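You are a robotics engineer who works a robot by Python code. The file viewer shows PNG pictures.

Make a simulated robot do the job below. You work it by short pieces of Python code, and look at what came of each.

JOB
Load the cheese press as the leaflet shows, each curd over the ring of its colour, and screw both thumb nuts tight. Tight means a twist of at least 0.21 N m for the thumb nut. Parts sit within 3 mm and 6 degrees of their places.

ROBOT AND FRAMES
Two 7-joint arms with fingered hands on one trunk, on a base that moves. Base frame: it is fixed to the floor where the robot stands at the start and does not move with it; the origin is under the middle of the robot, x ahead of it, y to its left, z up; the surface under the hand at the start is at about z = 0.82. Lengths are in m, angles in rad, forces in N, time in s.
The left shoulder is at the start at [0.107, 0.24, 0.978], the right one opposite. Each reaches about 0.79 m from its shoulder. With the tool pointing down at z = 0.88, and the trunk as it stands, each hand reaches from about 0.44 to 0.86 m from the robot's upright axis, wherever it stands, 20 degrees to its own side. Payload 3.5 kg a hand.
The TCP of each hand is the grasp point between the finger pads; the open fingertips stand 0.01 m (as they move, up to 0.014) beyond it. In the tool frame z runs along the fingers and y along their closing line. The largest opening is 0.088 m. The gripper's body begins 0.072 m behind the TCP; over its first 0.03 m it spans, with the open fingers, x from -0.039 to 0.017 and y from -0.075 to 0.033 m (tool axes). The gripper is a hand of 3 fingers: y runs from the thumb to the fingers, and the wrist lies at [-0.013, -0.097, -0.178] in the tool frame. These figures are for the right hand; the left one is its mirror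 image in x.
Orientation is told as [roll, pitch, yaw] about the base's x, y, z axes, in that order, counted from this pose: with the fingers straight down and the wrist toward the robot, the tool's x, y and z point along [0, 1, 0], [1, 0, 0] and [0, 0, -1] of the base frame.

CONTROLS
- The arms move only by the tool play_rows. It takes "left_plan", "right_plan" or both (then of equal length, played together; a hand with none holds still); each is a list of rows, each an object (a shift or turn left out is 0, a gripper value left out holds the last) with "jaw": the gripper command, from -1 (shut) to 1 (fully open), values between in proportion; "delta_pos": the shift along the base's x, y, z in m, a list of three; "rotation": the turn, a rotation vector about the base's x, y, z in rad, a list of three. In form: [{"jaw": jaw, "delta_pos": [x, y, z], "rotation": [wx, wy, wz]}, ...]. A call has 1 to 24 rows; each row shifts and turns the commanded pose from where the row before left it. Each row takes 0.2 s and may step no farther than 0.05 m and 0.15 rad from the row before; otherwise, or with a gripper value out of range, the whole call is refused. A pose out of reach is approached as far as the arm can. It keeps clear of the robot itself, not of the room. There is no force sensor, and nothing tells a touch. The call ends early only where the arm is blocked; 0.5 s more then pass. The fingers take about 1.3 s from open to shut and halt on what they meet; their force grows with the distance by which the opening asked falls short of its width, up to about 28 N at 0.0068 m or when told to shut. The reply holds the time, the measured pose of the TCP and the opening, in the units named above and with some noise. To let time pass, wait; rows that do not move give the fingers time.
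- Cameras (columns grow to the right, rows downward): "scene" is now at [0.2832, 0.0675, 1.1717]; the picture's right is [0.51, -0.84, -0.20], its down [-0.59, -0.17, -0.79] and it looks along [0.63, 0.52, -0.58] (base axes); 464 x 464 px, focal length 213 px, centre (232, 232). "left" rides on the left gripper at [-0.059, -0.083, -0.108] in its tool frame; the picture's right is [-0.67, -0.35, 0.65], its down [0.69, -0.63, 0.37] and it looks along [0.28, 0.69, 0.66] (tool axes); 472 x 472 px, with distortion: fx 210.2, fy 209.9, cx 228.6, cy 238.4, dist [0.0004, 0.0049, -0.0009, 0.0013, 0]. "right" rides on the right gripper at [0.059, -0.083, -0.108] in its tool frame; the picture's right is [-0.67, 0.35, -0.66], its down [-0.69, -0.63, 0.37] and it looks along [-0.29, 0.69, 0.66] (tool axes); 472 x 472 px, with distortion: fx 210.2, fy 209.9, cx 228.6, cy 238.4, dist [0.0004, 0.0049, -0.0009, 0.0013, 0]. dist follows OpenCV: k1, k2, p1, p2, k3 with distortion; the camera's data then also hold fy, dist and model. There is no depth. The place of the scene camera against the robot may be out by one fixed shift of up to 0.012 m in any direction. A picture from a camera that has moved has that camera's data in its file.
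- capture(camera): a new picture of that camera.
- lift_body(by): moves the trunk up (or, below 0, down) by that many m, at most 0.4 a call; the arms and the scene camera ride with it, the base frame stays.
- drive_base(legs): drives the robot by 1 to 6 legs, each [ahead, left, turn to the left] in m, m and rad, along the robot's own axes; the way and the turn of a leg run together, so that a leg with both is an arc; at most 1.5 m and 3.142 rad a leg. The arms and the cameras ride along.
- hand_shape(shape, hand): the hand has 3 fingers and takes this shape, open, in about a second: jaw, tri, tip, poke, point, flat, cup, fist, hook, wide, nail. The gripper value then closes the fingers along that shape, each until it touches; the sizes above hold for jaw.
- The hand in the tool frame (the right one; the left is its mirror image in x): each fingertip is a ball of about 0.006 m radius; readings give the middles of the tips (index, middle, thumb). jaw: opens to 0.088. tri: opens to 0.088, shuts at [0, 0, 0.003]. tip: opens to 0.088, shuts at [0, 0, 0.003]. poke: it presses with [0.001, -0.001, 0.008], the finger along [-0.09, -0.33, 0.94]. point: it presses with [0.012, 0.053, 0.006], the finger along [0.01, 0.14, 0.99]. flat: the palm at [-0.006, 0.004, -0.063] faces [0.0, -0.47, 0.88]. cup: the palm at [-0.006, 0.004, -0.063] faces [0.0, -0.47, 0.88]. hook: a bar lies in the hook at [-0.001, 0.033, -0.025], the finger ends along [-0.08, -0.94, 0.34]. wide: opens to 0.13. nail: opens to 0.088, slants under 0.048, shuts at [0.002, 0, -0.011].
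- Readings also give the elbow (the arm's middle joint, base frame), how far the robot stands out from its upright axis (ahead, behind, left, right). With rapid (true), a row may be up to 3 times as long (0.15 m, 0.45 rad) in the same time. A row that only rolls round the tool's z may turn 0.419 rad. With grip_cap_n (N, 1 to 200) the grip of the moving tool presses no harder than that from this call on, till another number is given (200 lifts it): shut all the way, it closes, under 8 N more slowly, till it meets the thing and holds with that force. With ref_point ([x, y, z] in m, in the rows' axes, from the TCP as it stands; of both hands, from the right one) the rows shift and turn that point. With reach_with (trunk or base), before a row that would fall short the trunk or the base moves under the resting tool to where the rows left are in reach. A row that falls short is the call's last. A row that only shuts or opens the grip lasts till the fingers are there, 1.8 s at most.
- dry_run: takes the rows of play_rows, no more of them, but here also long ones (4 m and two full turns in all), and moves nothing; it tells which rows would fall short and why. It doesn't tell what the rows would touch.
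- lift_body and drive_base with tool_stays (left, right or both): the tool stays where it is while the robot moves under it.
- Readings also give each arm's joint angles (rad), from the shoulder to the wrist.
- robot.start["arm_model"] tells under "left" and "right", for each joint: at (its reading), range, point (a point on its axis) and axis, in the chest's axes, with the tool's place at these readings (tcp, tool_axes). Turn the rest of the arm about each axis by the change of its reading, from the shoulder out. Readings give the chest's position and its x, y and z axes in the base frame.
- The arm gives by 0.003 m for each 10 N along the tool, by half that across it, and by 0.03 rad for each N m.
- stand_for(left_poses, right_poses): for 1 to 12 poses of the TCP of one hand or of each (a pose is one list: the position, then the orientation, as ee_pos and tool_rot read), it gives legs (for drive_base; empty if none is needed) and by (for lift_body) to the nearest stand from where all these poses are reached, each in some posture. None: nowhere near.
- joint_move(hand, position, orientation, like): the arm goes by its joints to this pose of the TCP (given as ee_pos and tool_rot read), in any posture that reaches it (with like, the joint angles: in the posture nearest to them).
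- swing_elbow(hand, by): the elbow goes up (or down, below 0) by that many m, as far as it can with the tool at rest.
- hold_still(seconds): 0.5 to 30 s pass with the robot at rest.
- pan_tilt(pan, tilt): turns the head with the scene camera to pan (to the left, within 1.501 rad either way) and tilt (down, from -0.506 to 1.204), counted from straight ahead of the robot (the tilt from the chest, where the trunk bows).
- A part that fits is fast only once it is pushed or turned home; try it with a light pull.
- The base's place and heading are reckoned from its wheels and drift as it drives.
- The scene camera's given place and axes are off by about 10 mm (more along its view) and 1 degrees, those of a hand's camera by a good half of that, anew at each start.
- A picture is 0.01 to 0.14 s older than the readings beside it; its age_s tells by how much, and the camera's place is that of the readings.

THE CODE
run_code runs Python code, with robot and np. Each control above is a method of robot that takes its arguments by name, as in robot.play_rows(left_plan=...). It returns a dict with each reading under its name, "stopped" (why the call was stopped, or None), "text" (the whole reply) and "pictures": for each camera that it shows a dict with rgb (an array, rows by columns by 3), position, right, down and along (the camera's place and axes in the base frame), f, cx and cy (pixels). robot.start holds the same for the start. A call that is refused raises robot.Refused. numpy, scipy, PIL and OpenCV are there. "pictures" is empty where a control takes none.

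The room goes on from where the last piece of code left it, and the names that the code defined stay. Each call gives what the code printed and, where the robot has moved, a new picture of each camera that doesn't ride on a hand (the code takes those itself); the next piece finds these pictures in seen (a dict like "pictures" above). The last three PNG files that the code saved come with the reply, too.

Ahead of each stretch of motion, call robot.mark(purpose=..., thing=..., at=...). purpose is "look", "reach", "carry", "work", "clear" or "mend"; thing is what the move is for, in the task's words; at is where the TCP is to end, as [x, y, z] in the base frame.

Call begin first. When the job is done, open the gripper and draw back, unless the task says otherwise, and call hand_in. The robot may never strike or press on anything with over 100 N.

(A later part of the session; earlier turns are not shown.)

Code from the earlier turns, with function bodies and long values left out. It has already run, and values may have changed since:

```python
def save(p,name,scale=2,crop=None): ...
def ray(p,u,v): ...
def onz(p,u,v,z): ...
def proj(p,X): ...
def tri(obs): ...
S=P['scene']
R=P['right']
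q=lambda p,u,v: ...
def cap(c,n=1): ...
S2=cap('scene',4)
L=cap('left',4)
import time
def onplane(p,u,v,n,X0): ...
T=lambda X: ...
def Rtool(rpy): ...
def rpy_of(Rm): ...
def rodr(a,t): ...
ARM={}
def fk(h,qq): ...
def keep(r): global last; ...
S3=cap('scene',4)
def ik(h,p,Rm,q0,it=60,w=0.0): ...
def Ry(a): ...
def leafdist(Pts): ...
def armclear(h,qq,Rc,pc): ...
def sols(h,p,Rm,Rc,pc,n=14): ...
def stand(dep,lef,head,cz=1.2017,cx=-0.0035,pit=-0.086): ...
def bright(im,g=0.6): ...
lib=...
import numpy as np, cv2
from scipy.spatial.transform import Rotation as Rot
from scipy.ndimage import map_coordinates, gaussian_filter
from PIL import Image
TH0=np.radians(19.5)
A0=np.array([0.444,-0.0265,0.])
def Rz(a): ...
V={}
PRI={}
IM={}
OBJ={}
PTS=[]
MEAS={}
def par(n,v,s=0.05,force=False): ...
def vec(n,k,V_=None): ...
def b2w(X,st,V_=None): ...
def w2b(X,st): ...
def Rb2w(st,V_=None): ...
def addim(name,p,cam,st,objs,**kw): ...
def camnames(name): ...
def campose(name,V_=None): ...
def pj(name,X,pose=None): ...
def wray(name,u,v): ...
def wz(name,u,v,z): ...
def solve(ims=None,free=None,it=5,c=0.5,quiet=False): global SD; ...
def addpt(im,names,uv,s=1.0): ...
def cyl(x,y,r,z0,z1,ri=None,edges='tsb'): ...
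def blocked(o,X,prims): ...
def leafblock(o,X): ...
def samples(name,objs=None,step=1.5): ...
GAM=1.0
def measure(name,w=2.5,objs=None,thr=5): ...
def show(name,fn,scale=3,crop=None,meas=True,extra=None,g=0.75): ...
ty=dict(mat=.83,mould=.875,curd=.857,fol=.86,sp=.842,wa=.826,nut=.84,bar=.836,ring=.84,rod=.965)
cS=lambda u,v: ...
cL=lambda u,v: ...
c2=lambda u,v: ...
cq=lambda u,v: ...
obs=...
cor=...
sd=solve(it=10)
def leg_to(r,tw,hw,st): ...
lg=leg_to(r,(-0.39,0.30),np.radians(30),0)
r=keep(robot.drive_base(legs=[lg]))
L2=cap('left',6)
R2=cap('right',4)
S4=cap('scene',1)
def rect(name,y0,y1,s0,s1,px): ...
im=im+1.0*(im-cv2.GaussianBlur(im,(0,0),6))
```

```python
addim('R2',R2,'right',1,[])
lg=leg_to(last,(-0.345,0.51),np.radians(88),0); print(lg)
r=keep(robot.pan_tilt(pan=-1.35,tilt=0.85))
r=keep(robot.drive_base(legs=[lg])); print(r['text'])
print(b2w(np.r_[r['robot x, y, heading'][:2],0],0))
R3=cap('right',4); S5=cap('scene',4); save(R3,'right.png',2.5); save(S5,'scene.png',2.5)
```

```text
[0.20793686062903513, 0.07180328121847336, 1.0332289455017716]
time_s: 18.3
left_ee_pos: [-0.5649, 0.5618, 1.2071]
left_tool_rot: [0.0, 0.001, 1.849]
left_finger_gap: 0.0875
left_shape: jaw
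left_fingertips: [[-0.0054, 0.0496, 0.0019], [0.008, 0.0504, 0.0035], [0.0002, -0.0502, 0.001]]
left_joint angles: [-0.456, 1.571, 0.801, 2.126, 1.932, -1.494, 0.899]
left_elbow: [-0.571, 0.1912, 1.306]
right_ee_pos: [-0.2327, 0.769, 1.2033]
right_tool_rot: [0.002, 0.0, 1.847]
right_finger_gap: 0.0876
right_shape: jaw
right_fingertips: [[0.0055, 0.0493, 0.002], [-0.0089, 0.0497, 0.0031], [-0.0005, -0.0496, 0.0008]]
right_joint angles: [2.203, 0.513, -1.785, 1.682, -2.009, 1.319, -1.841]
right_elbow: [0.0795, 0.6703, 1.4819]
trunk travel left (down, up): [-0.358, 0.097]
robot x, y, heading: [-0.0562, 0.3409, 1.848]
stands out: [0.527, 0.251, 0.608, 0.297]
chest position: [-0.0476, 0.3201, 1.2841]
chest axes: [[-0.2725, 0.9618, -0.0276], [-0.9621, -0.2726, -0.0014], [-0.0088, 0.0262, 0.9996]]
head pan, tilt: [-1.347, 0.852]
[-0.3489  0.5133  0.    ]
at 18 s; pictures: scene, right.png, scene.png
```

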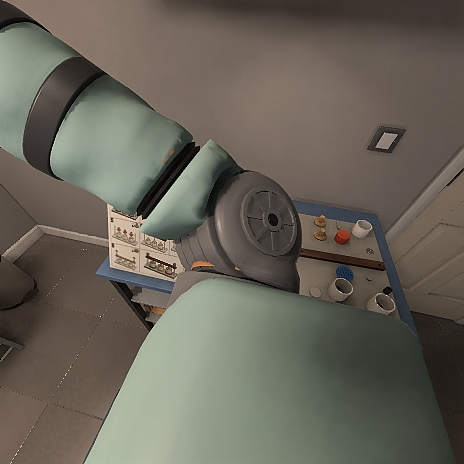

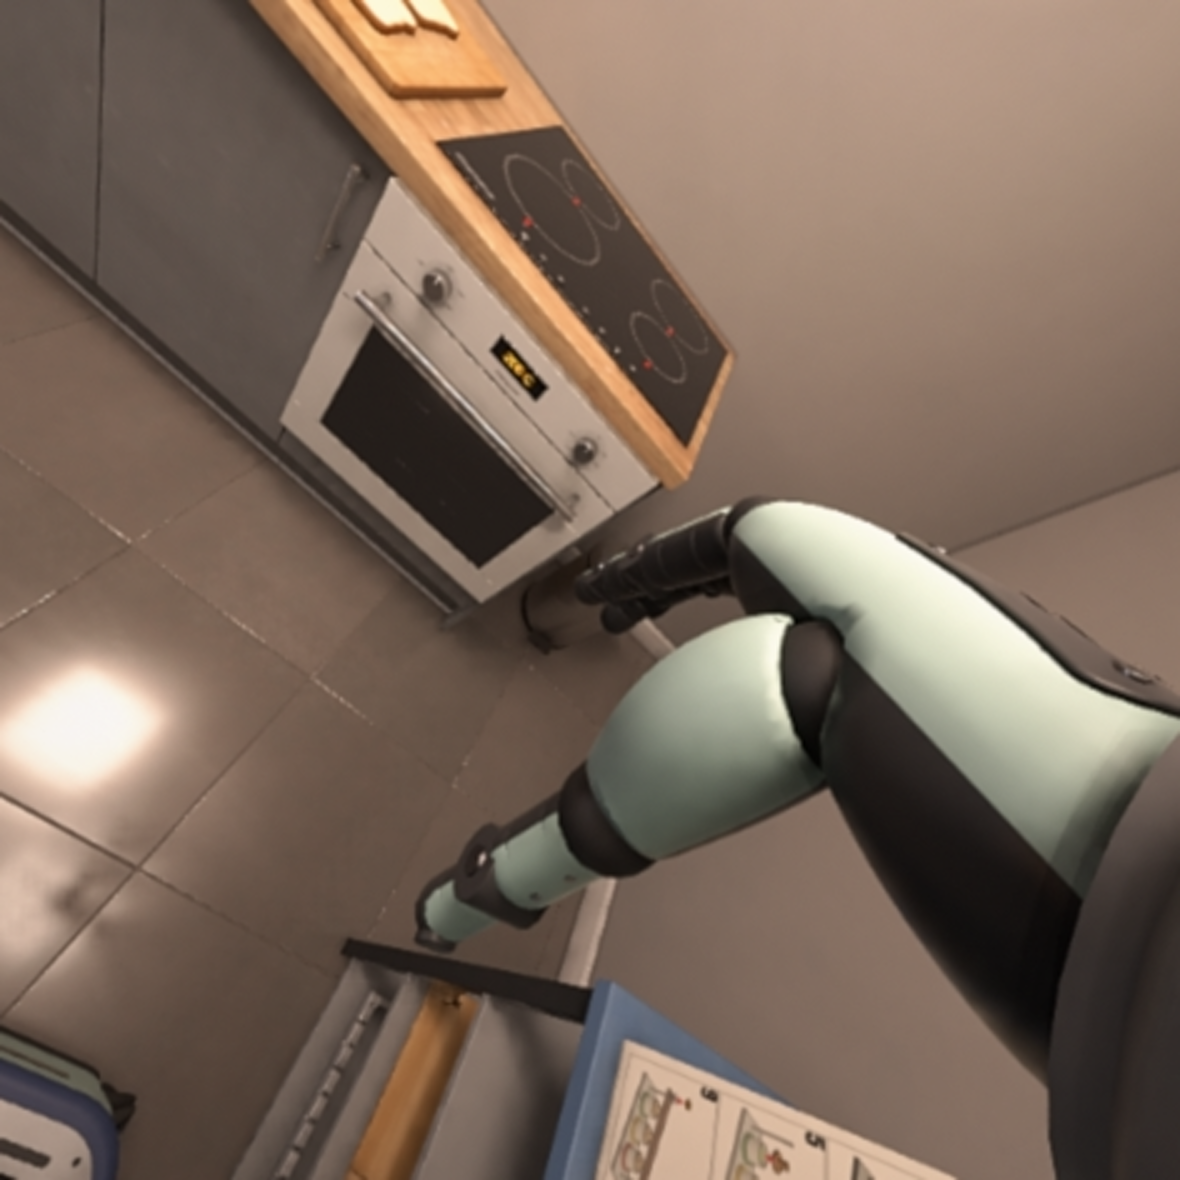

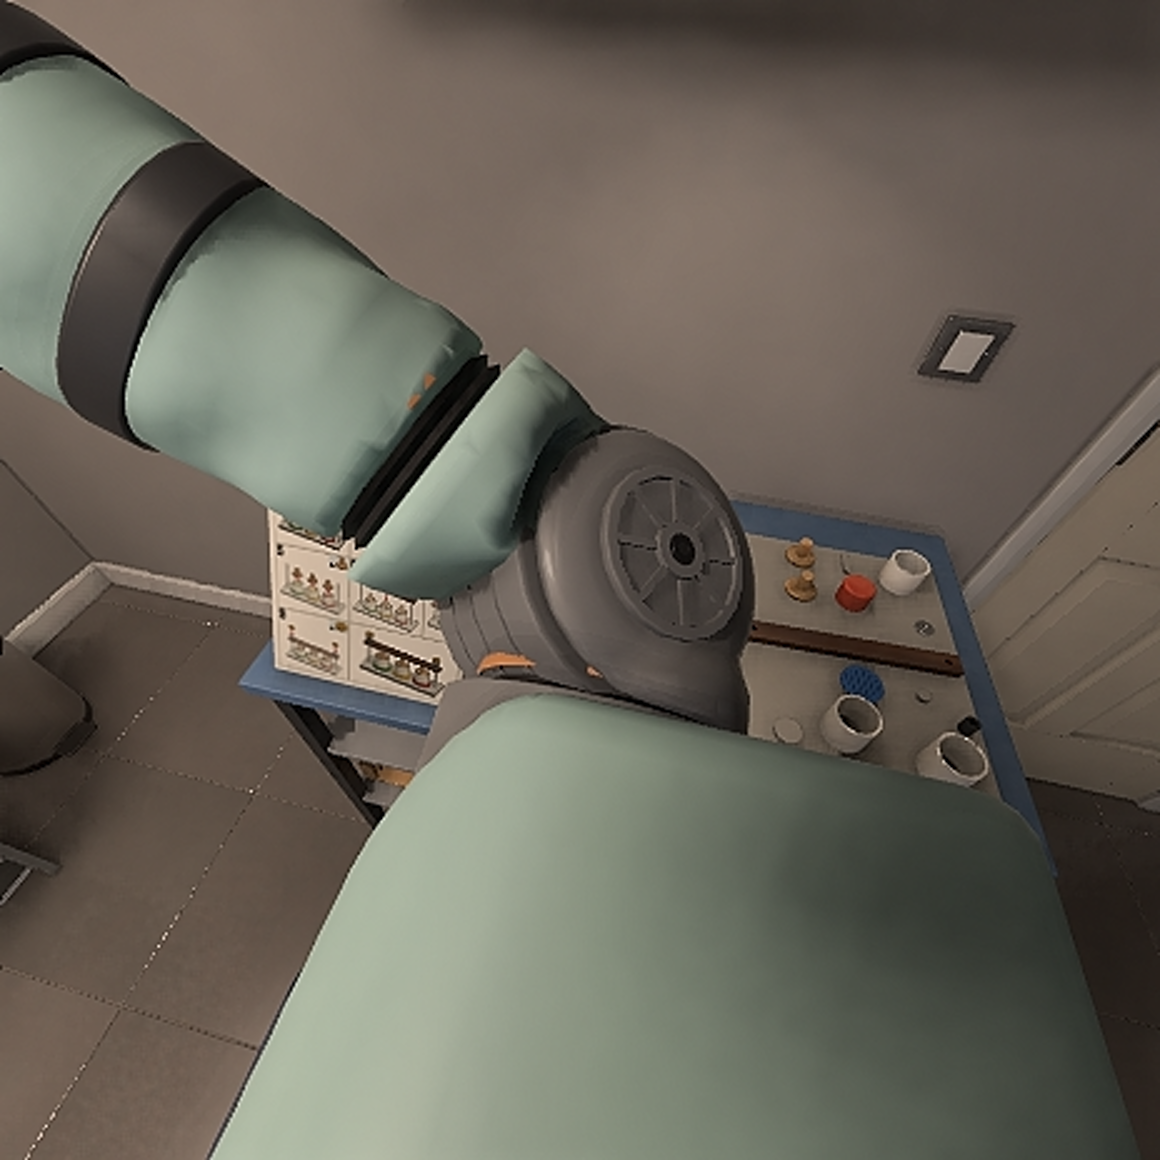

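```python
addim('S5',S5,'scene',2,[]); addim('R3',R3,'right',2,[])
ZN={k:(t+'_z1') for k,(t,o) in obs.items()}; ZN.update({k:t for k,(t,o) in cor.items()})
def ap(im,d,f=cq,s=0.8):
    for k,uv in d.items(): addpt(im,[k+'_x',k+'_y',ZN[k]],f(*uv),s)
ap('S5',dict(m1=(857,716),m2=(960,755),m3=(909,562),cr=(858,584),w2=(924,628),mat2=(862,683),tFL=(239,682),tBR=(943,535),f2=(808,575),f3=(807,541)))
ap('R3',dict(tFL=(598,981)))
ap('R2',dict(tFL=(110,335),lTL=(437,177),lBR=(328,804),bFL=(358,838),mat1=(484,963),mat2=(643,1093),h1=(613,902),m3=(796,1007),cr=(738,976),w2=(741,1085),f2=(710,911),f3=(738,873),m1=(608,1145)))
sd=solve(it=8)
print(vec('st1_',3),vec('st2_',3),[sd[f'st2_{i}'] for i in range(3)])
x,y,h=last['robot x, y, heading']; print(b2w([x,y,0],2),np.degrees(h-TH0+V['st2_2']))
print('tFL',V['tFL_x'],V['tFL_y'],'tFR',V['tFR_x'],V['tFR_y'],V['lTL_x'],V['lTR_x'],V['lz'])
for z in [0.0,0.05,0.1,0.15,0.2]:
    print(z,'base',[wz('R3',*cq(u,v),z)[:2] for u,v in [(133,1098),(118,1150),(122,1178)]],'shelf',wz('R3',*cq(235,1175),z)[:2],wz('R3',*cq(343,950),z)[:2])
save(bright(R3['rgb']),'a.png',7,(0,360,170,472))
```

```text
{'S': (62, 0.15), 'S2': (38, 0.21), 'S3': (56, 0.25), 'L': (42, 0.18), 'R': (32, 0.25), 'R2': (26, 0.26), 'S5': (20, 0.25), 'R3': (2, 0.73)}
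[-0.0042  0.006   0.0146] [0.0092 0.0046 0.0227] [np.float64(0.0021395124939028393), np.float64(0.002323917502881246), np.float64(0.003654195377846225)]
[-0.3513  0.5099  0.    ] 87.68442417945357
tFL 0.016465153495626144 1.0106358648811855 tFR 0.002205893074388522 -0.02439562495473687 0.1956840030423263 0.1902748445558743 1.0837522623534028
0.0 base [array([-0.1353,  0.7128]), array([-0.1085,  0.661 ]), array([-0.0792,  0.638 ])] shelf [0.0808 0.6749] [0.0542 0.9963]
0.05 base [array([-0.1468,  0.7197]), array([-0.1211,  0.6698]), array([-0.0928,  0.6477])] shelf [0.0611 0.6832] [0.0354 0.9923]
0.1 base [array([-0.1583,  0.7265]), array([-0.1336,  0.6787]), array([-0.1065,  0.6574])] shelf [0.0413 0.6915] [0.0167 0.9884]
0.15 base [array([-0.1698,  0.7334]), array([-0.1461,  0.6875]), array([-0.1201,  0.6671])] shelf [0.0216 0.6998] [-0.002   0.9844]
0.2 base [array([-0.1813,  0.7402]), array([-0.1586,  0.6963]), array([-0.1337,  0.6768])] shelf [0.0019 0.7081] [-0.0207  0.9805]
at 18 s; pictures: a.png
```

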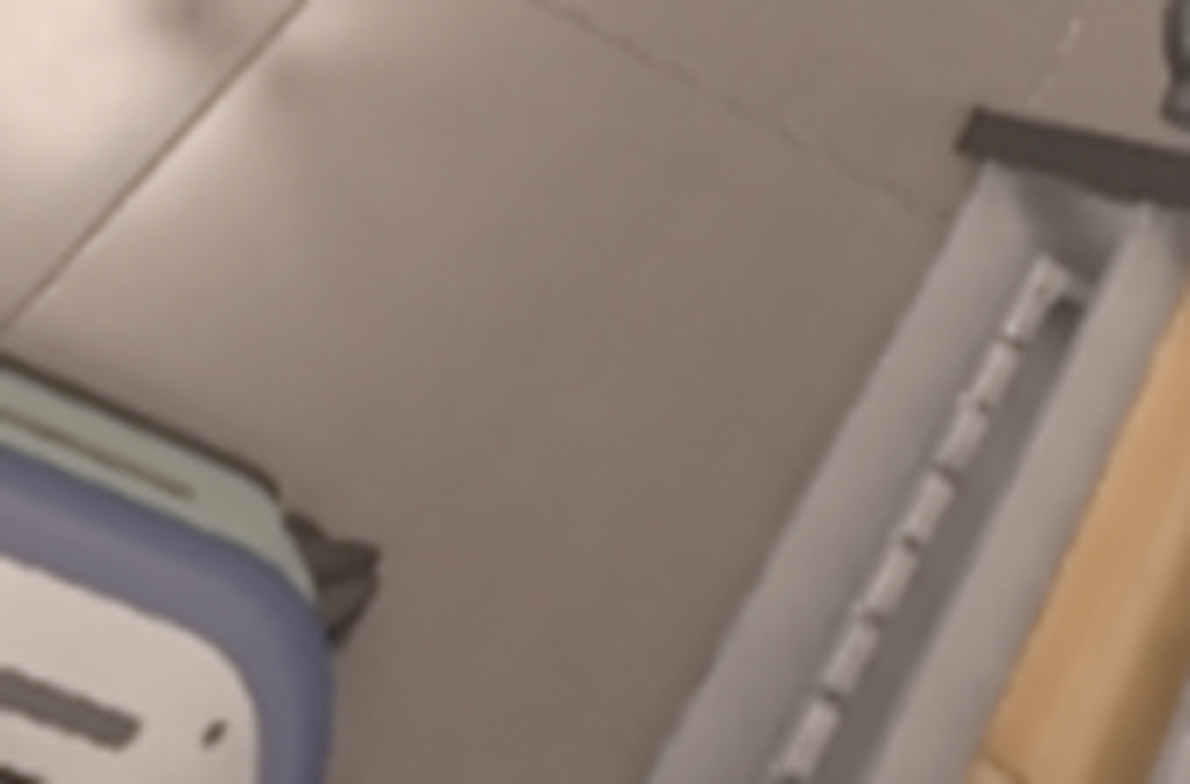

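```python
r=keep(robot.drive_base(legs=[[0.0,-0.105,0.0]])); print(r['text'])
for i in range(3): par(f'st3_{i}',V[f'st2_{i}'],0.02)
ST=3
def chestW(r=None):
    r=r or last
    return Rb2w(ST)@np.array(r['chest axes']).T, b2w(r['chest position'],ST)
x,y,h=last['robot x, y, heading']; print(b2w([x,y,0],ST),np.degrees(h-TH0+V['st3_2']))
def leafdist(Pts):
    a=np.array([0.045,0.825]);b=np.array([0.195,1.085]); v=b-a
    Q=Pts[:,[0,2]]; t=np.clip((Q-a)@v/(v@v),0,1); dd=np.linalg.norm(Q-a-t[:,None]*v,axis=1)
    dl=np.maximum(0,np.maximum(0.555-Pts[:,1],Pts[:,1]-0.98))
    return np.hypot(dd,dl)
Rc,pc=chestW(); q0=np.array(last['right_joint angles'])
so=sols('right',np.array([0.36,0.42,1.16]),Rtool([0,0,np.radians(15)]),Rc,pc,n=60)
so=[s for s in so if s[3][5]<0]; so.sort(key=lambda s:-s[1])
for s in so[:10]:
    path=[q0+(s[3]-q0)*t for t in np.linspace(0,1,25)]
    tc=np.array([Rc@fk('right',a)[0]+pc for a in path])
    print(np.round(s[1],2),s[2].round(2),s[3].round(2),'clear',round(min(armclear('right',a,Rc,pc)[0] for a in path),3),round(leafdist(tc).min(),3),tc[:,2].min().round(2),tc[:,2].max().round(2),tc[12].round(2))
```

```text
time_s: 20.1
left_ee_pos: [-0.4583, 0.5909, 1.2085]
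left_tool_rot: [0.003, 0.001, 1.847]
left_finger_gap: 0.0875
left_shape: jaw
left_fingertips: [[-0.0054, 0.0496, 0.0019], [0.008, 0.0504, 0.0035], [0.0002, -0.0502, 0.001]]
left_joint angles: [-0.456, 1.571, 0.799, 2.122, 1.932, -1.494, 0.895]
left_elbow: [-0.466, 0.2122, 1.3057]
right_ee_pos: [-0.1258, 0.7998, 1.2036]
right_tool_rot: [0.003, -0.002, 1.847]
right_finger_gap: 0.0876
right_shape: jaw
right_fingertips: [[0.0055, 0.0493, 0.002], [-0.0089, 0.0497, 0.0031], [-0.0005, -0.0496, 0.0008]]
right_joint angles: [2.203, 0.51, -1.784, 1.677, -2.009, 1.319, -1.841]
right_elbow: [0.1824, 0.7002, 1.4806]
trunk travel left (down, up): [-0.358, 0.097]
robot x, y, heading: [0.0573, 0.3696, 1.851]
stands out: [0.528, 0.252, 0.604, 0.301]
chest position: [0.0621, 0.3488, 1.2826]
chest axes: [[-0.2734, 0.9615, -0.0279], [-0.9619, -0.2735, 0.0021], [-0.0057, 0.0274, 0.9996]]
head pan, tilt: [-1.347, 0.852]
[-0.2345  0.5017  0.    ] 87.85631151799282
0.27 [0.26 0.67 1.38] [ 1.66  1.27  1.7   2.24 -0.53 -1.97 -1.29] clear 0.195 0.226 1.16 1.8 [-0.03  0.45  1.8 ]
0.27 [0.26 0.67 1.35] [ 1.47  1.25  1.79  2.25 -0.38 -2.15 -1.14] clear 0.186 0.226 1.16 1.8 [0.   0.49 1.8 ]
0.27 [0.26 0.67 1.35] [ 1.46  1.25  1.79  2.25 -0.38 -2.15 -1.13] clear 0.185 0.226 1.16 1.8 [0.01 0.49 1.8 ]
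0.27 [0.27 0.67 1.34] [ 1.41  1.24  1.81  2.25 -0.34 -2.2  -1.09] clear 0.18 0.226 1.16 1.8 [0.01 0.5  1.8 ]
0.26 [0.27 0.67 1.31] [ 1.29  1.22  1.86  2.25 -0.21 -2.33 -0.96] clear 0.163 0.226 1.16 1.81 [0.04 0.52 1.8 ]
0.26 [0.27 0.67 1.31] [ 1.28  1.22  1.86  2.25 -0.21 -2.34 -0.96] clear 0.163 0.226 1.16 1.81 [0.04 0.52 1.8 ]
0.26 [0.27 0.67 1.3 ] [ 1.22  1.2   1.88  2.25 -0.14 -2.41 -0.88] clear 0.154 0.226 1.16 1.81 [0.05 0.54 1.8 ]
0.21 [0.12 0.27 1.12] [-0.79  0.44  1.76  2.31  1.96 -2.4   1.25] clear -0.054 0.139 1.08 1.53 [0.04 1.06 1.42]
0.21 [0.11 0.25 1.14] [-0.92  0.42  1.7   2.31  1.88 -2.18  1.18] clear -0.054 0.12 1.07 1.5 [0.03 1.06 1.39]
0.11 [0.14 0.31 1.09] [-0.63  0.48  1.83  2.3   2.15 -2.75  1.43] clear -0.06 0.152 1.1 1.56 [0.06 1.06 1.45]
at 20 s; pictures: scene
```

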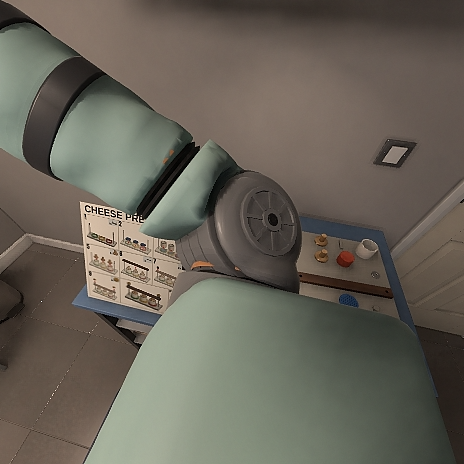

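```python
def swivel(W):
    s,e,w=W[1],W[3],W[5]; a=(w-s)/np.linalg.norm(w-s); up=np.array([0,0,1.])-a*a[2]; up/=np.linalg.norm(up); rt=np.cross(a,up)
    return np.arctan2((e-s)@rt,(e-s)@up)
def iksw(p,Rm,sw,q0,Rc,pc,it=30):
    qq=np.array(q0,float); pl=Rc.T@(p-pc); Rl=Rc.T@Rm
    for i in range(it):
        t,Rr,pts,axs=fk('right',qq); s0=swivel(pts@Rc.T)
        e=np.r_[pl-t,0.2*Rot.from_matrix(Rl@Rr.T).as_rotvec(),0.1*((sw-s0+np.pi)%(2*np.pi)-np.pi)]
        if np.linalg.norm(e)<3e-4: return (qq+np.pi)%(2*np.pi)-np.pi,True
        js=np.zeros(7)
        for j in range(5):
            P2=pts.copy(); P2[j+1:]+=1e-5*np.cross(axs[j],pts[j+1:]-pts[j]); js[j]=(swivel(P2@Rc.T)-s0)/1e-5
        J=np.vstack([np.cross(axs,t-pts).T,0.2*axs.T,0.1*js])
        dq=np.linalg.solve(J.T@J+2e-5*np.eye(7),J.T@e); dq*=min(1,0.5/np.abs(dq).max()); qq=qq+dq
    return qq,False
RNG=ARM['right']['rng']
def margin(qq): return min((qq-RNG[:,0]).min(),(RNG[:,1]-qq).min())
def swmap(p,yaw,Rc,pc,sws=range(-20,161,20)):
    out={1:[],-1:[]}; Rm=Rtool([0,0,np.radians(yaw)])
    for sg in [1,-1]:
        prev=None
        for sw in sws:
            best=None
            seeds=([prev] if prev is not None else [])+[np.array([0.2-sw/150,1.6-sw/120,-1.5+sw/50,1.5,a,sg*1.2,b]) for a,b in [(0.7,1.8),(-2.5,-1.6),(0,-1.5),(2,0.5),(-0.5,0.5),(2.3,-1.2)]]
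            for q0 in seeds:
                qq,ok=iksw(np.array(p),Rm,np.radians(sw),q0,Rc,pc,it=18)
                if ok and qq[5]*sg>0 and qq[3]>0:
                    if best is None or margin(qq)>margin(best): best=qq
                    if margin(best)>-0.3: break
            prev=best; out[sg].append(best)
    return out
def pm(name,p,yaw):
    o=swmap(p,yaw,Rc,pc)
    for sg in [-1,1]:
        print(f'{name:6s}{yaw:4d} {sg:+d}',' '.join('     .      ' if a is None else (f'{margin(a):5.2f}/{armclear("right",a,Rc,pc)[0]*100:3.0f}'+f' j{np.argmin(np.minimum(a-RNG[:,0],RNG[:,1]-a))+1}') for a in o[sg]))
t0=time.time()
print(list(range(-20,161,20)))
pm('green',[.376,.85,.85],45); pm('red',[.376,.673,.85],15); pm('red',[.376,.673,.85],30);pm('redH',[.376,.673,1.0],30); pm('greenH',[.376,.85,1.0],45); pm('mid',[.376,.5,1.0],30)
pm('mat3',[.44,.37,.84],30); pm('mat3',[.44,.37,.84],0); pm('mat2',[.2,.18,.84],0); pm('mat2',[.2,.18,.84],-40); pm('mat1',[.107,.378,.84],30); pm('mat1',[.107,.378,.84],90); pm('m3',[.43,.09,.86],-30); pm('m2',[.1,.095,.86],-30)
print(time.time()-t0)
```

```text
[-20, 0, 20, 40, 60, 80, 100, 120, 140, 160]
green   45 -1 -0.54/  4 j3 -0.24/  5 j3  0.18/  6 j3  0.82/  7 j3  1.06/  7 j4  1.07/  6 j4  1.08/  3 j4  1.08/ -1 j4  1.01/ -2 j2  0.81/ -5 j2
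green   45 +1 -0.54/  4 j3 -0.24/  5 j3 -0.28/  6 j5 -0.02/  7 j5  0.09/  7 j5  0.07/  6 j5 -0.02/  3 j5 -0.14/ -0 j5 -0.27/ -2 j5 -0.12/ -5 j5
red     15 -1 -0.51/  3 j3 -0.21/  4 j3  0.01/  4 j7  0.35/  5 j7  0.61/  4 j1  0.55/  3 j1  0.57/  2 j1  0.65/  2 j1  0.67/  0 j4  0.55/ -2 j2
red     15 +1 -0.51/  3 j3 -0.21/  4 j3 -0.24/  4 j5 -0.23/  5 j5 -0.24/  4 j5 -0.25/  4 j5 -0.16/  2 j5 -0.05/  2 j5  0.06/  0 j5 -0.06/ -2 j7
red     30 -1 -0.49/  5 j3 -0.15/  5 j3  0.11/  6 j7  0.55/  6 j7  0.49/  5 j1  0.47/  4 j1  0.52/  4 j1  0.62/  3 j1  0.68/  1 j4  0.54/ -1 j2
red     30 +1 -0.49/  5 j3 -0.15/  5 j3 -0.02/  6 j5 -0.21/  6 j5 -0.26/  5 j5 -0.23/  4 j5 -0.24/  4 j5 -0.26/  3 j5 -0.18/  1 j5 -0.08/ -1 j5
redH    30 -1  0.05/  4 j3  0.06/  4 j7 -0.11/  4 j1  0.34/  4 j2  0.16/  4 j3 -0.07/  4 j2  0.33/  4 j1  0.37/  4 j4  0.36/  2 j4  0.36/ -2 j4
redH    30 +1  0.05/  4 j3  0.14/  4 j3 -0.23/  4 j5 -0.93/  4 j1 -0.25/  4 j1  0.08/  4 j5 -0.04/  4 j5 -0.21/  4 j5 -0.13/  2 j5  0.12/ -2 j5
greenH  45 -1 -0.22/  5 j3 -0.04/  5 j2  0.13/  5 j1 -0.12/  5 j1  0.75/  5 j4  0.78/  5 j4  0.78/  5 j4  0.77/  3 j4  0.76/ -2 j4  0.75/ -5 j4
greenH  45 +1 -0.22/  5 j3 -0.39/  5 j3  0.13/  5 j1 -0.12/  5 j1  0.43/  5 j5  0.30/  5 j5  0.12/  5 j5 -0.11/  3 j5 -0.20/ -2 j5  0.05/ -5 j5
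mid     30 -1  0.24/  6 j1  0.16/  6 j7  0.05/  6 j2 -0.17/  6 j2 -0.39/  6 j2 -0.22/  6 j1  0.01/  6 j1  0.27/  6 j1  0.31/  6 j4  0.30/  6 j4
mid     30 +1  0.28/  6 j2  0.23/  6 j2  0.05/  6 j2 -0.18/  6 j5 -0.39/  6 j2 -0.22/  6 j1  0.01/  6 j1  0.01/  6 j7 -0.07/  6 j5 -0.20/  6 j5
mat3    30 -1  0.40/ 17 j1  0.03/ 19 j1 -0.08/ 20 j1 -0.08/ 21 j1 -0.02/ 21 j1  0.08/ 21 j1  0.23/ 20 j1  0.41/ 18 j1  0.61/ 16 j2  0.61/ 11 j2
mat3    30 +1  0.40/ 17 j1  0.03/ 19 j1 -0.08/ 20 j1 -0.08/ 21 j1 -0.02/ 21 j1  0.08/ 21 j1  0.23/ 20 j1  0.41/ 18 j1  0.32/ 16 j5  0.06/ 11 j5
mat3     0 -1  0.55/ 16 j7  0.06/ 18 j1 -0.09/ 19 j1 -0.09/ 20 j1 -0.03/ 20 j1  0.08/ 20 j1  0.22/ 19 j1  0.41/ 18 j1  0.54/ 16 j2  0.52/ 10 j2
mat3     0 +1  0.48/ 16 j5  0.06/ 18 j1 -0.09/ 19 j1 -0.22/ 20 j5 -0.09/ 20 j5  0.04/ 20 j5  0.05/ 19 j5 -0.01/ 18 j5 -0.12/ 16 j5 -0.25/ 10 j5
mat2     0 -1 -0.29/ 23 j1 -0.40/ 24 j1 -0.43/ 24 j1 -0.41/ 24 j1 -0.33/ 24 j1 -0.17/ 23 j1 -0.02/ 23 j2 -0.05/ 22 j2  0.04/ 21 j2  0.06/ 15 j3
mat2     0 +1 -0.29/ 23 j1 -0.40/ 24 j1 -0.43/ 24 j1 -0.41/ 24 j1 -0.33/ 24 j1 -0.17/ 23 j1 -0.02/ 23 j2 -0.05/ 22 j2  0.04/ 21 j2  0.04/ 15 j5
mat2   -40 -1 -0.24/ 23 j1 -0.37/ 24 j1 -0.41/ 24 j1 -0.39/ 24 j1 -0.32/ 24 j1 -0.17/ 23 j1 -0.04/ 23 j2 -0.11/ 22 j2 -0.04/ 20 j2  0.11/ 13 j3
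mat2   -40 +1 -0.24/ 23 j1 -0.37/ 24 j1 -0.41/ 24 j1 -0.39/ 24 j1 -0.32/ 24 j1 -0.27/ 23 j5 -0.16/ 23 j5 -0.13/ 22 j5 -0.17/ 20 j5 -0.26/ 13 j5
mat1    30 -1 -0.23/ 16 j1 -0.35/ 16 j1 -0.41/ 16 j1 -0.41/ 16 j1 -0.36/ 16 j1 -0.27/ 16 j2 -0.48/ 16 j2 -0.44/ 16 j2 -0.21/ 16 j2 -0.36/ 13 j3
mat1    30 +1 -0.23/ 16 j1 -0.35/ 16 j1 -0.41/ 16 j1 -0.41/ 16 j1 -0.36/ 16 j1 -0.27/ 16 j2 -0.48/ 16 j2 -0.44/ 16 j2 -0.21/ 16 j2 -0.36/ 13 j3
mat1    90 -1 -0.14/ 17 j2 -0.32/ 17 j1 -0.37/ 17 j1 -0.36/ 17 j1 -0.30/ 17 j1 -0.16/ 17 j1 -0.06/ 17 j2 -0.17/ 17 j2 -0.11/ 17 j2      .      
mat1    90 +1 -0.17/ 17 j1 -0.32/ 17 j1 -0.37/ 17 j1 -0.36/ 17 j1 -0.30/ 17 j1 -0.16/ 17 j1 -0.06/ 17 j2 -0.17/ 17 j2 -0.22/ 17 j5      .      
m3     -30 -1  0.07/ 20 j1 -0.05/ 21 j1 -0.09/ 22 j1 -0.08/ 22 j1 -0.03/ 22 j1  0.05/ 22 j1  0.17/ 21 j1  0.30/ 20 j1  0.44/ 18 j1  0.52/ 16 j3
m3     -30 +1  0.07/ 20 j1 -0.05/ 21 j1 -0.09/ 22 j1 -0.08/ 22 j1 -0.03/ 22 j1  0.05/ 22 j1 -0.02/ 21 j7 -0.07/ 20 j7  0.10/ 18 j5 -0.13/ 16 j5
m2     -30 -1 -0.43/ 24 j1 -0.52/ 24 j1 -0.56/ 24 j1 -0.54/ 24 j1 -0.45/ 24 j1 -0.25/ 23 j1 -0.23/ 23 j2 -0.20/ 22 j2 -0.04/ 21 j2 -0.21/ 17 j3
m2     -30 +1 -0.43/ 24 j1 -0.52/ 24 j1 -0.56/ 24 j1 -0.54/ 24 j1 -0.45/ 24 j1 -0.25/ 23 j1 -0.23/ 23 j2 -0.20/ 22 j2 -0.04/ 21 j2 -0.21/ 17 j3
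6.133517503738403
at 20 s; pictures: none, as the robot has not moved
```

```python
m_=ARM['right']; Ks=[np.array([[0,-a[2],a[1]],[a[2],0,-a[0]],[-a[1],a[0],0]]) for a in m_['ax']]
def bfk(Q):
    n=len(Q); Rm=np.tile(np.eye(3),(n,1,1)); t=np.zeros((n,3)); pts=[];axs=[]
    for i in range(7):
        pts.append(Rm@m_['pt'][i]+t); axs.append(Rm@m_['ax'][i]); a=(Q[:,i]-m_['at'][i])[:,None,None]
        Ri=np.eye(3)+np.sin(a)*Ks[i]+(1-np.cos(a))*(Ks[i]@Ks[i]); t=t+np.einsum('nij,nj->ni',Rm,m_['pt'][i]-Ri@m_['pt'][i]); Rm=Rm@Ri
    return Rm@m_['tcp']+t,Rm@m_['R'],np.stack(pts,1),np.stack(axs,1)
def bsw(W):
    s,e,w=W[:,1],W[:,3],W[:,5]; a=(w-s); a=a/np.linalg.norm(a,axis=1)[:,None]; up=np.array([0,0,1.])-a*a[:,2:]; up/=np.linalg.norm(up,axis=1)[:,None]; rt=np.cross(a,up)
    return np.arctan2(((e-s)*rt).sum(1),((e-s)*up).sum(1))
def bik(Pl,Rl,sw,Q,it=22):
    Q=Q.copy()
    for i in range(it):
        t,Rr,pts,axs=bfk(Q); s0=bsw(pts)
        e=np.c_[Pl-t,0.2*Rot.from_matrix(Rl@Rr.transpose(0,2,1)).as_rotvec(),0.1*((sw-s0+np.pi)%(2*np.pi)-np.pi)]
        js=np.zeros((len(Q),7))
        for j in range(5):
            P2=pts.copy(); P2[:,j+1:]+=1e-5*np.cross(axs[:,j:j+1],pts[:,j+1:]-pts[:,j:j+1]); js[:,j]=((bsw(P2)-s0+np.pi)%(2*np.pi)-np.pi)/1e-5
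        J=np.concatenate([np.cross(axs,t[:,None]-pts),0.2*axs,0.1*js[:,:,None]],2)
        dq=np.linalg.solve(J@J.transpose(0,2,1)+2e-5*np.eye(7),(J@e[:,:,None]))[:,:,0]; dq*=np.minimum(1,0.5/(np.abs(dq).max(1)+1e-9))[:,None]; Q+=dq
    Q=(Q+np.pi)%(2*np.pi)-np.pi
    return Q,np.linalg.norm(e,axis=1)<1e-3
def bclear(Q,Rc,pc):
    t,Rr,pts,_=bfk(Q); W=pts@Rc.T+pc; t=t@Rc.T+pc; Rr=Rc@Rr; s=np.linspace(0,1,10)[None,:,None]
    f=lambda a,b:leafdist((a[:,None]+s*(b-a)[:,None]).reshape(-1,3)).reshape(len(Q),-1).min(1)
    return np.min([f(W[:,1],W[:,3])-0.06,f(W[:,3],W[:,5])-0.05,f(W[:,5],t+Rr@[-0.01,-0.04,-0.1])-0.05,leafdist(t+Rr@[0.065,-0.095,-0.12])-0.03],0),W
SWS=np.radians(np.arange(-60,161,20))
def evalstand(Rc,pc,tg,sg=-1):
    rows=[(k,y,sw,sd_) for k,(p,ys) in enumerate(tg.values()) for y in ys for sw in SWS for sd_ in range(2)]
    P_=np.array([list(tg.values())[r[0]][0] for r in rows]); RY={y:Rtool([0,0,np.radians(y)]) for y in set(r[1] for r in rows)}
    Rl=Rc.T@np.array([RY[r[1]] for r in rows]); sw=np.array([r[2] for r in rows])
    Q=np.array([[0.4-r[2]/2.6,1.5-abs(r[2])/2.5,-1.6+r[2]*1.1,1.5,[0.7,-0.3][r[3]],sg*1.2,[1.8,-1.5][r[3]]] for r in rows])
    Q,ok=bik((P_-pc)@Rc,Rl,sw,Q); mg=np.minimum(Q-RNG[:,0],RNG[:,1]-Q).min(1); c,W=bclear(Q,Rc,pc)
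    ok&=(Q[:,5]*sg>0.15); ok&=W[:,3,2]>0.98
    out={}
    for k,n in enumerate(tg):
        m=np.array([r[0]==k for r in rows])&ok&(c>0.025)
        fs=sorted(set(int(round(np.degrees(a))) for a in sw[m&(mg>0.15)]))
        out[n]=(mg[m].max() if m.any() else -1,fs)
    return out
tg=dict(green=([.376,.85,.85],[45]),red=([.376,.673,.85],[20]),mid=([.40,.5,1.0],[0,30]),rodL=([.376,.9,.96],[110]),mat1=([.107,.378,.84],[0,40,80]),mat2=([.2,.18,.84],[-40,0,40]),m2=([.1,.095,.86],[-60,-20,20]),m3=([.43,.09,.86],[-40,-10]),sp2=([.168,.05,.84],[-60,-20,20]),cg=([.175,.475,.855],[20,60,100]),bar=([.268,.19,.835],[0]),n1=([.282,.474,.84],[0,30,60]))
t0=time.time()
for hd,dep in [(55,-0.27),(65,-0.255),(75,-0.235),(75,-0.29),(65,-0.30)]:
  for lf in [0.5,0.58]:
    for cz,cx,pit in [(1.2,-0.0035,0.086),(1.283,-0.019,0.028),(1.37,-0.03,0.0)]:
        Rc_,pc_=stand(dep,lf,np.radians(hd),cz,cx,pit); o=evalstand(Rc_,pc_,tg)
        print(hd,dep,lf,cz,' '.join(f'{n}:{v[0]:.2f}/{len(v[1])}' for n,v in o.items()))
print(time.time()-t0)
```

```text
55 -0.27 0.5 1.2 green:-1.00/0 red:0.88/5 mid:0.59/8 rodL:-1.00/0 mat1:0.12/0 mat2:0.29/3 m2:0.23/2 m3:0.94/6 sp2:0.60/2 cg:0.31/4 bar:0.33/1 n1:0.47/5
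55 -0.27 0.5 1.283 green:-1.00/0 red:0.87/2 mid:0.69/6 rodL:-1.00/0 mat1:0.35/9 mat2:0.46/6 m2:0.49/6 m3:1.00/10 sp2:0.62/6 cg:0.54/8 bar:0.51/5 n1:0.71/7
55 -0.27 0.5 1.37 green:-1.00/0 red:-1.00/0 mid:0.87/7 rodL:-1.00/0 mat1:0.67/10 mat2:0.49/11 m2:0.53/8 m3:0.58/11 sp2:0.66/12 cg:0.84/8 bar:0.54/8 n1:1.02/7
55 -0.27 0.58 1.2 green:0.78/2 red:0.72/5 mid:0.58/9 rodL:0.19/2 mat1:0.25/1 mat2:0.54/2 m2:0.46/4 m3:0.93/10 sp2:0.50/4 cg:0.34/2 bar:0.33/1 n1:0.50/5
55 -0.27 0.58 1.283 green:0.84/2 red:0.95/2 mid:0.68/9 rodL:-1.00/0 mat1:0.34/7 mat2:0.60/6 m2:0.60/5 m3:0.68/11 sp2:0.69/7 cg:0.56/8 bar:0.59/6 n1:0.73/8
55 -0.27 0.58 1.37 green:-1.00/0 red:0.60/2 mid:0.85/7 rodL:-1.00/0 mat1:0.43/10 mat2:0.64/11 m2:0.73/7 m3:-1.00/0 sp2:0.76/12 cg:0.67/9 bar:0.61/9 n1:0.86/8
65 -0.255 0.5 1.2 green:1.20/3 red:0.69/5 mid:0.45/8 rodL:0.54/3 mat1:0.11/0 mat2:0.42/2 m2:0.42/1 m3:0.78/5 sp2:0.54/4 cg:0.21/3 bar:0.26/1 n1:0.37/4
65 -0.255 0.5 1.283 green:0.91/3 red:0.95/4 mid:0.54/8 rodL:-1.00/0 mat1:0.34/4 mat2:0.53/5 m2:0.58/4 m3:0.88/11 sp2:0.71/5 cg:0.44/9 bar:0.36/6 n1:0.60/8
65 -0.255 0.5 1.37 green:-1.00/0 red:0.84/3 mid:0.71/7 rodL:-1.00/0 mat1:0.56/10 mat2:0.46/7 m2:0.71/7 m3:0.70/11 sp2:0.80/8 cg:0.60/9 bar:0.46/8 n1:0.79/8
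65 -0.255 0.58 1.2 green:0.92/3 red:0.56/4 mid:0.47/6 rodL:0.34/2 mat1:0.21/1 mat2:0.48/4 m2:0.53/3 m3:0.75/9 sp2:0.46/4 cg:0.29/1 bar:0.72/2 n1:0.37/2
65 -0.255 0.58 1.283 green:1.22/3 red:0.80/3 mid:0.54/7 rodL:0.79/3 mat1:0.23/4 mat2:0.65/6 m2:0.62/5 m3:0.71/12 sp2:0.56/6 cg:0.44/6 bar:0.71/6 n1:0.56/8
65 -0.255 0.58 1.37 green:0.78/4 red:0.83/2 mid:0.71/7 rodL:-1.00/0 mat1:0.48/6 mat2:0.75/9 m2:0.68/6 m3:-1.00/0 sp2:0.61/8 cg:0.54/9 bar:0.72/9 n1:0.61/8
75 -0.235 0.5 1.2 green:0.95/3 red:0.53/4 mid:0.36/5 rodL:0.66/3 mat1:0.14/0 mat2:0.52/2 m2:0.22/1 m3:0.68/5 sp2:0.49/3 cg:0.15/0 bar:0.24/2 n1:0.30/1
75 -0.235 0.5 1.283 green:1.23/4 red:0.77/5 mid:0.41/8 rodL:0.79/3 mat1:0.33/3 mat2:0.66/5 m2:0.41/1 m3:0.76/7 sp2:0.60/4 cg:0.35/5 bar:0.53/5 n1:0.41/9
75 -0.235 0.5 1.37 green:0.75/4 red:0.99/3 mid:0.57/7 rodL:-1.00/0 mat1:0.45/5 mat2:0.70/7 m2:0.54/3 m3:0.74/12 sp2:0.67/6 cg:0.54/9 bar:0.56/7 n1:0.56/10
75 -0.235 0.58 1.2 green:0.74/3 red:0.43/4 mid:0.43/5 rodL:0.43/2 mat1:0.06/0 mat2:0.55/3 m2:0.31/1 m3:0.59/6 sp2:0.36/4 cg:0.22/1 bar:0.63/2 n1:0.27/2
75 -0.235 0.58 1.283 green:0.99/3 red:0.66/3 mid:0.47/8 rodL:0.97/3 mat1:0.29/2 mat2:0.67/5 m2:0.34/3 m3:0.63/10 sp2:0.39/5 cg:0.29/4 bar:0.64/5 n1:0.35/5
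75 -0.235 0.58 1.37 green:1.12/5 red:0.87/3 mid:0.60/4 rodL:0.84/5 mat1:0.31/3 mat2:0.72/7 m2:0.42/5 m3:-1.00/0 sp2:0.49/6 cg:0.37/9 bar:0.68/7 n1:0.46/10
75 -0.29 0.5 1.2 green:0.99/2 red:0.73/5 mid:0.55/6 rodL:0.19/2 mat1:0.18/1 mat2:0.50/3 m2:0.41/2 m3:0.71/7 sp2:0.51/3 cg:0.30/1 bar:0.58/2 n1:0.37/2
75 -0.29 0.5 1.283 green:0.97/2 red:0.93/2 mid:0.63/7 rodL:-1.00/0 mat1:0.23/4 mat2:0.58/6 m2:0.57/4 m3:0.75/12 sp2:0.56/5 cg:0.46/8 bar:0.76/5 n1:0.58/8
75 -0.29 0.5 1.37 green:-1.00/0 red:0.60/2 mid:0.76/7 rodL:-1.00/0 mat1:0.39/7 mat2:0.78/7 m2:0.76/6 m3:-1.00/0 sp2:0.63/8 cg:0.50/10 bar:0.69/8 n1:0.57/10
75 -0.29 0.58 1.2 green:0.93/2 red:0.29/1 mid:0.60/6 rodL:0.25/2 mat1:0.29/2 mat2:0.53/3 m2:0.34/4 m3:0.41/10 sp2:0.42/4 cg:0.27/1 bar:0.48/4 n1:0.32/1
75 -0.29 0.58 1.283 green:1.22/3 red:0.85/2 mid:0.66/9 rodL:0.78/3 mat1:0.31/3 mat2:0.62/5 m2:0.42/4 m3:-1.00/0 sp2:0.51/5 cg:0.40/4 bar:0.54/5 n1:0.53/5
75 -0.29 0.58 1.37 green:0.81/2 red:0.56/1 mid:0.73/5 rodL:-1.00/0 mat1:0.56/6 mat2:0.67/10 m2:0.54/6 m3:-1.00/0 sp2:0.57/9 cg:0.45/10 bar:0.61/9 n1:0.54/9
65 -0.3 0.5 1.2 green:0.38/1 red:0.86/5 mid:0.64/9 rodL:-1.00/0 mat1:0.21/1 mat2:0.49/3 m2:0.58/3 m3:0.86/7 sp2:0.53/4 cg:0.35/2 bar:0.30/1 n1:0.52/5
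65 -0.3 0.5 1.283 green:-1.00/0 red:0.54/1 mid:0.73/9 rodL:-1.00/0 mat1:0.34/6 mat2:0.54/7 m2:0.65/5 m3:0.84/11 sp2:0.63/6 cg:0.57/8 bar:0.48/5 n1:0.74/7
65 -0.3 0.5 1.37 green:-1.00/0 red:-1.00/0 mid:0.90/7 rodL:-1.00/0 mat1:0.45/9 mat2:0.56/12 m2:0.76/7 m3:-1.00/0 sp2:0.71/9 cg:0.68/8 bar:0.51/9 n1:0.85/7
65 -0.3 0.58 1.2 green:0.91/2 red:0.19/1 mid:0.65/8 rodL:0.20/2 mat1:0.24/1 mat2:0.48/4 m2:0.48/3 m3:0.63/9 sp2:0.60/5 cg:0.36/2 bar:0.34/2 n1:0.43/3
65 -0.3 0.58 1.283 green:1.00/2 red:0.66/1 mid:0.74/8 rodL:-1.00/0 mat1:0.32/4 mat2:0.71/7 m2:0.60/5 m3:-1.00/0 sp2:0.62/7 cg:0.58/7 bar:0.59/6 n1:0.69/8
65 -0.3 0.58 1.37 green:-1.00/0 red:0.21/1 mid:0.84/7 rodL:-1.00/0 mat1:0.39/9 mat2:0.71/10 m2:0.67/7 m3:-1.00/0 sp2:0.69/9 cg:0.57/9 bar:0.64/11 n1:0.69/8
7.911330938339233
at 20 s; pictures: none, as the robot has not moved
```

```python
tg=dict(green=([.376,.85,.85],[45]),yel=([.376,.76,.85],[45]),red=([.376,.673,.85],[20]),redH=([.376,.673,1.0],[20]),greenH=([.376,.85,1.0],[45]),mid=([.376,.5,1.0],[20]),mid2=([.33,.33,.97],[0]),rodL20=([.376,.9,.96],[20]),rodL=([.376,.9,.96],[110]),rodR0=([.376,.62,.96],[10]),rodR=([.376,.62,.96],[150]),mat1=([.107,.378,.84],[0]),mat1b=([.107,.378,.84],[60]),mat2=([.2,.18,.84],[0]),mat2b=([.2,.18,.84],[-40]),mat3=([.44,.37,.84],[10]),m1=([.126,.21,.86],[-20]),m2=([.1,.095,.86],[-20]),m3=([.43,.09,.86],[-30]),sp2=([.168,.05,.84],[-30]),cg=([.175,.475,.855],[40]),cy=([.21,.39,.855],[20]),bar=([.268,.19,.835],[0]),n1=([.282,.474,.84],[30]))
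for hd,dep,lf,(cz,cx,pit) in [(70,-0.24,0.555,(1.283,-0.019,0.028)),(70,-0.24,0.555,(1.33,-0.025,0.01)),(62,-0.25,0.58,(1.283,-0.019,0.028))]:
    Rc_,pc_=stand(dep,lf,np.radians(hd),cz,cx,pit); print(hd,dep,lf,cz)
    o=evalstand(Rc_,pc_,tg); o2=evalstand(Rc_,pc_,tg,1)
    for n in o: print(f'  {n:7s} {o[n][0]:.2f} {str(o[n][1]):70s} {o2[n][0]:.2f} {o2[n][1]}')
```

```text
70 -0.24 0.555 1.283
  green   1.16 [40, 60, 80]                                                           0.15 []
  yel     0.93 [40, 60, 80, 100]                                                      0.03 []
  red     0.75 [40, 60, 80, 100]                                                      -0.20 []
  redH    0.45 [20, 40, 60, 80, 100, 120]                                             0.16 [60]
  greenH  0.85 [60, 80, 100, 120]                                                     0.43 [60, 80, 100]
  mid     0.33 [-60, -20, 20, 100, 120, 140, 160]                                     0.34 [-60, -20, 0]
  mid2    0.34 [-40, -20, 120, 140, 160]                                              0.33 [-40, -20, 0]
  rodL20  1.09 [40, 60, 80, 100]                                                      0.36 [40, 60]
  rodL    0.92 [80, 100, 120]                                                         0.94 [40, 60, 120]
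  rodR0   0.44 [60, 80, 100, 120]                                                     0.02 []
  rodR    0.43 [80, 100, 120, 140]                                                    1.00 [40, 60, 80, 100, 120]
  mat1    0.20 [-60]                                                                  0.21 [-60, -40]
  mat1b   0.13 []                                                                     0.40 [-60, -40]
  mat2    0.60 [-60, -40, 120, 140, 160]                                              0.60 [-60, -40, 120, 140]
  mat2b   0.58 [-60, -40, 160]                                                        0.41 [-60, -40]
  mat3    0.70 [0, 40, 60, 80, 100, 120, 140, 160]                                    0.62 [0, 20, 80]
  m1      0.46 [-60]                                                                  0.45 [-60]
  m2      0.26 [-60, 160]                                                             0.26 [-60]
  m3      0.73 [-60, -40, -20, 0, 80, 100, 120, 140, 160]                             0.73 [-60, -40, -20, 0, 80]
  sp2     0.45 [-60, 120, 140, 160]                                                   0.45 [-60, 120, 140]
  cg      0.20 [0, 120]                                                               0.20 [-20, 0]
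  cy      0.24 [-40, 120]                                                             0.30 [-40, -20]
  bar     0.60 [-60, -40, 120, 140, 160]                                              0.60 [-60, -40, 120, 140]
  n1      0.37 [20, 100, 120, 140, 160]                                               0.43 [0, 20]
70 -0.24 0.555 1.33
  green   1.12 [20, 40, 60, 80]                                                       0.13 []
  yel     1.11 [40, 60, 80, 100]                                                      0.02 []
  red     0.90 [40, 60, 80]                                                           -0.16 []
  redH    0.53 [60, 80, 100, 120]                                                     0.02 []
  greenH  0.95 [40, 60, 80, 100, 120]                                                 0.34 [40, 60, 80]
  mid     0.41 [20, 100, 120, 140, 160]                                               0.32 [0]
  mid2    0.42 [-20, 120, 140, 160]                                                   0.32 [-20]
  rodL20  1.20 [40, 60, 80, 100]                                                      0.38 [40, 60]
  rodL    0.72 [80, 100, 120, 140]                                                    0.73 [40, 60, 120, 140]
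  rodR0   0.54 [40, 60, 80, 100, 120]                                                 -0.08 []
  rodR    0.56 [80, 100, 120, 140]                                                    1.12 [20, 40, 60, 80, 100, 120]
  mat1    0.37 [-60]                                                                  0.38 [-60, -40, -20]
  mat1b   0.23 [-20]                                                                  0.55 [-60, -40, -20]
  mat2    0.63 [-60, -40, 100, 120, 140, 160]                                         0.63 [-60, -40, 100, 120, 140]
  mat2b   0.67 [-60, -40, -20, 120, 160]                                              0.33 [-60, -40, -20]
  mat3    0.74 [-20, 0, 40, 60, 80, 100, 120, 140, 160]                               0.60 [-20, 0, 20, 80]
  m1      0.59 [-60, -40]                                                             0.59 [-60, -40]
  m2      0.34 [-60, 160]                                                             0.34 [-60]
  m3      0.61 [-60, -40, -20, 0, 40, 60, 80, 100, 120, 140, 160]                     0.61 [-60, -40, -20, 0]
  sp2     0.50 [-60, -40, 100, 120, 140, 160]                                         0.50 [-60, -40, 100, 120, 140]
  cg      0.34 [0, 20, 40, 120]                                                       0.36 [-40, -20, 0, 20, 40]
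  cy      0.29 [-40, 120]                                                             0.45 [-40, -20, 0]
  bar     0.67 [-60, -40, -20, 100, 120, 140, 160]                                    0.67 [-60, -40, -20, 100, 120, 140]
  n1      0.40 [-20, 20, 40, 60, 80, 100, 120, 140, 160]                              0.59 [-20, 0, 20, 40]
62 -0.25 0.58 1.283
  green   1.22 [40, 60, 80]                                                           0.26 [40, 60, 80]
  yel     1.01 [40, 60, 80]                                                           0.11 []
  red     0.81 [40, 60, 80]                                                           -0.16 []
  redH    0.52 [60, 80, 100, 120]                                                     0.17 [60]
  greenH  0.94 [40, 60, 80, 100, 120]                                                 0.51 [40, 60, 80, 100]
  mid     0.41 [-60, 20, 100, 120, 140, 160]                                          0.16 [-60]
  mid2    0.40 [-20, 120, 140, 160]                                                   0.38 [-20, 0, 20]
  rodL20  1.19 [40, 60, 80, 100]                                                      0.42 [40, 60, 80]
  rodL    0.73 [80, 100, 120]                                                         0.75 [40, 60, 120]
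  rodR0   0.50 [60, 80, 100, 120]                                                     0.03 []
  rodR    0.43 [100, 120, 140]                                                        1.13 [40, 60, 80, 100, 120]
  mat1    0.22 [-60, -40]                                                             0.22 [-60, -40, -20]
  mat1b   0.25 [-20]                                                                  0.41 [-40, -20]
  mat2    0.61 [-60, -40, 120, 140, 160]                                              0.66 [-60, -40, 120, 140]
  mat2b   0.50 [-40, -20, 120, 140, 160]                                              0.39 [-40, -20]
  mat3    0.79 [0, 40, 60, 80, 100, 120, 140, 160]                                    0.44 [0, 20, 60, 80]
  m1      0.41 [-60, -40]                                                             0.41 [-60, -40]
  m2      0.54 [-60, 120, 140, 160]                                                   0.54 [-60, 120, 140]
  m3      0.74 [-40, -20, 0, 40, 60, 80, 100, 120, 140, 160]                          0.74 [-40, -20, 0, 40, 60, 80]
  sp2     0.58 [-60, -40, 120, 140, 160]                                              0.58 [-60, -40, 120, 140]
  cg      0.24 [0, 20, 120, 140]                                                      0.24 [0, 20]
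  cy      0.26 [120, 140]                                                             0.34 [-20, 0]
  bar     0.51 [-40, -20, 100, 120, 140, 160]                                         0.51 [-40, -20, 100, 120, 140]
  n1      0.50 [20, 40, 60, 80, 100, 120, 140, 160]                                   0.47 [0, 20, 40]
at 20 s; pictures: none, as the robot has not moved
```

```python
def track(h,q0,poses,lam=1e-4,W_=np.ones(7),k=0,qr=None):
    qq=np.array(q0,float); out=[]
    for p,Rm in poses:
        for i in range(4):
            t,Rr,pts,axs=fk(h,qq); e=np.r_[p-t,0.2*Rot.from_matrix(Rm@Rr.T).as_rotvec()]
            J=np.vstack([np.cross(axs,t-pts).T,0.2*axs.T]); Ji=(J*W_).T@np.linalg.inv((J*W_)@J.T+lam*1e-2*np.eye(6))
            qq=qq+Ji@e
            if k and i==0: qq=qq+(np.eye(7)-Ji@J)@(k*(qr-qq))
        out.append(qq)
    return np.array(out)
for h,qa,qb in [('left',[-0.534,1.751,1.991,1.777,2.873,-2.574,1.47],[-0.469,1.501,0.92,2.171,1.965,-1.573,0.918]),('right',[2.864,0.698,-1.522,1.518,-1.899,1.934,-2.363],[2.182,0.555,-1.66,1.744,-2.142,1.484,-1.869])]:
    pa,Ra,_,_=fk(h,qa); pb,Rb,_,_=fk(h,qb); dv=Rot.from_matrix(Rb@Ra.T).as_rotvec()
    ps=[(pa+(pb-pa)*t,Rot.from_rotvec(dv*t).as_matrix()@Ra) for t in np.linspace(0,1,40)]
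    print(h,track(h,qa,ps)[-1],qb)
print(robot.dry_run(right_plan=[dict(delta_pos=list(w2b([0.3,0.6,1.2],ST)-last['right_ee_pos']),rotation=[0,0,-0.8]),dict(delta_pos=list(w2b([0.2,0.18,0.86],ST)-w2b([0.3,0.6,1.2],ST)),rotation=[0,0,-0.7])])['text'])
```

```text
left [-0.3136  1.4425  0.8337  2.178   1.9813 -1.6962  0.9615] [-0.469, 1.501, 0.92, 2.171, 1.965, -1.573, 0.918]
right [ 2.1806  0.5551 -1.6583  1.744  -2.1438  1.4859 -1.87  ] [2.182, 0.555, -1.66, 1.744, -2.142, 1.484, -1.869]
right hand would fall short: row 1, 2 (row 1: joint 4 at its end (1 is at the shoulder); short by 0.436 m and 0.506 rad; another posture of the arm reaches the last pose; with reach_with the robot looks for a place from which the rows are in reach)
right fingertips at the last pose, as now bent (base frame): [[0.612, 0.218, 0.859], [0.618, 0.205, 0.858], [0.521, 0.18, 0.86]]
at 20 s; pictures: scene
```

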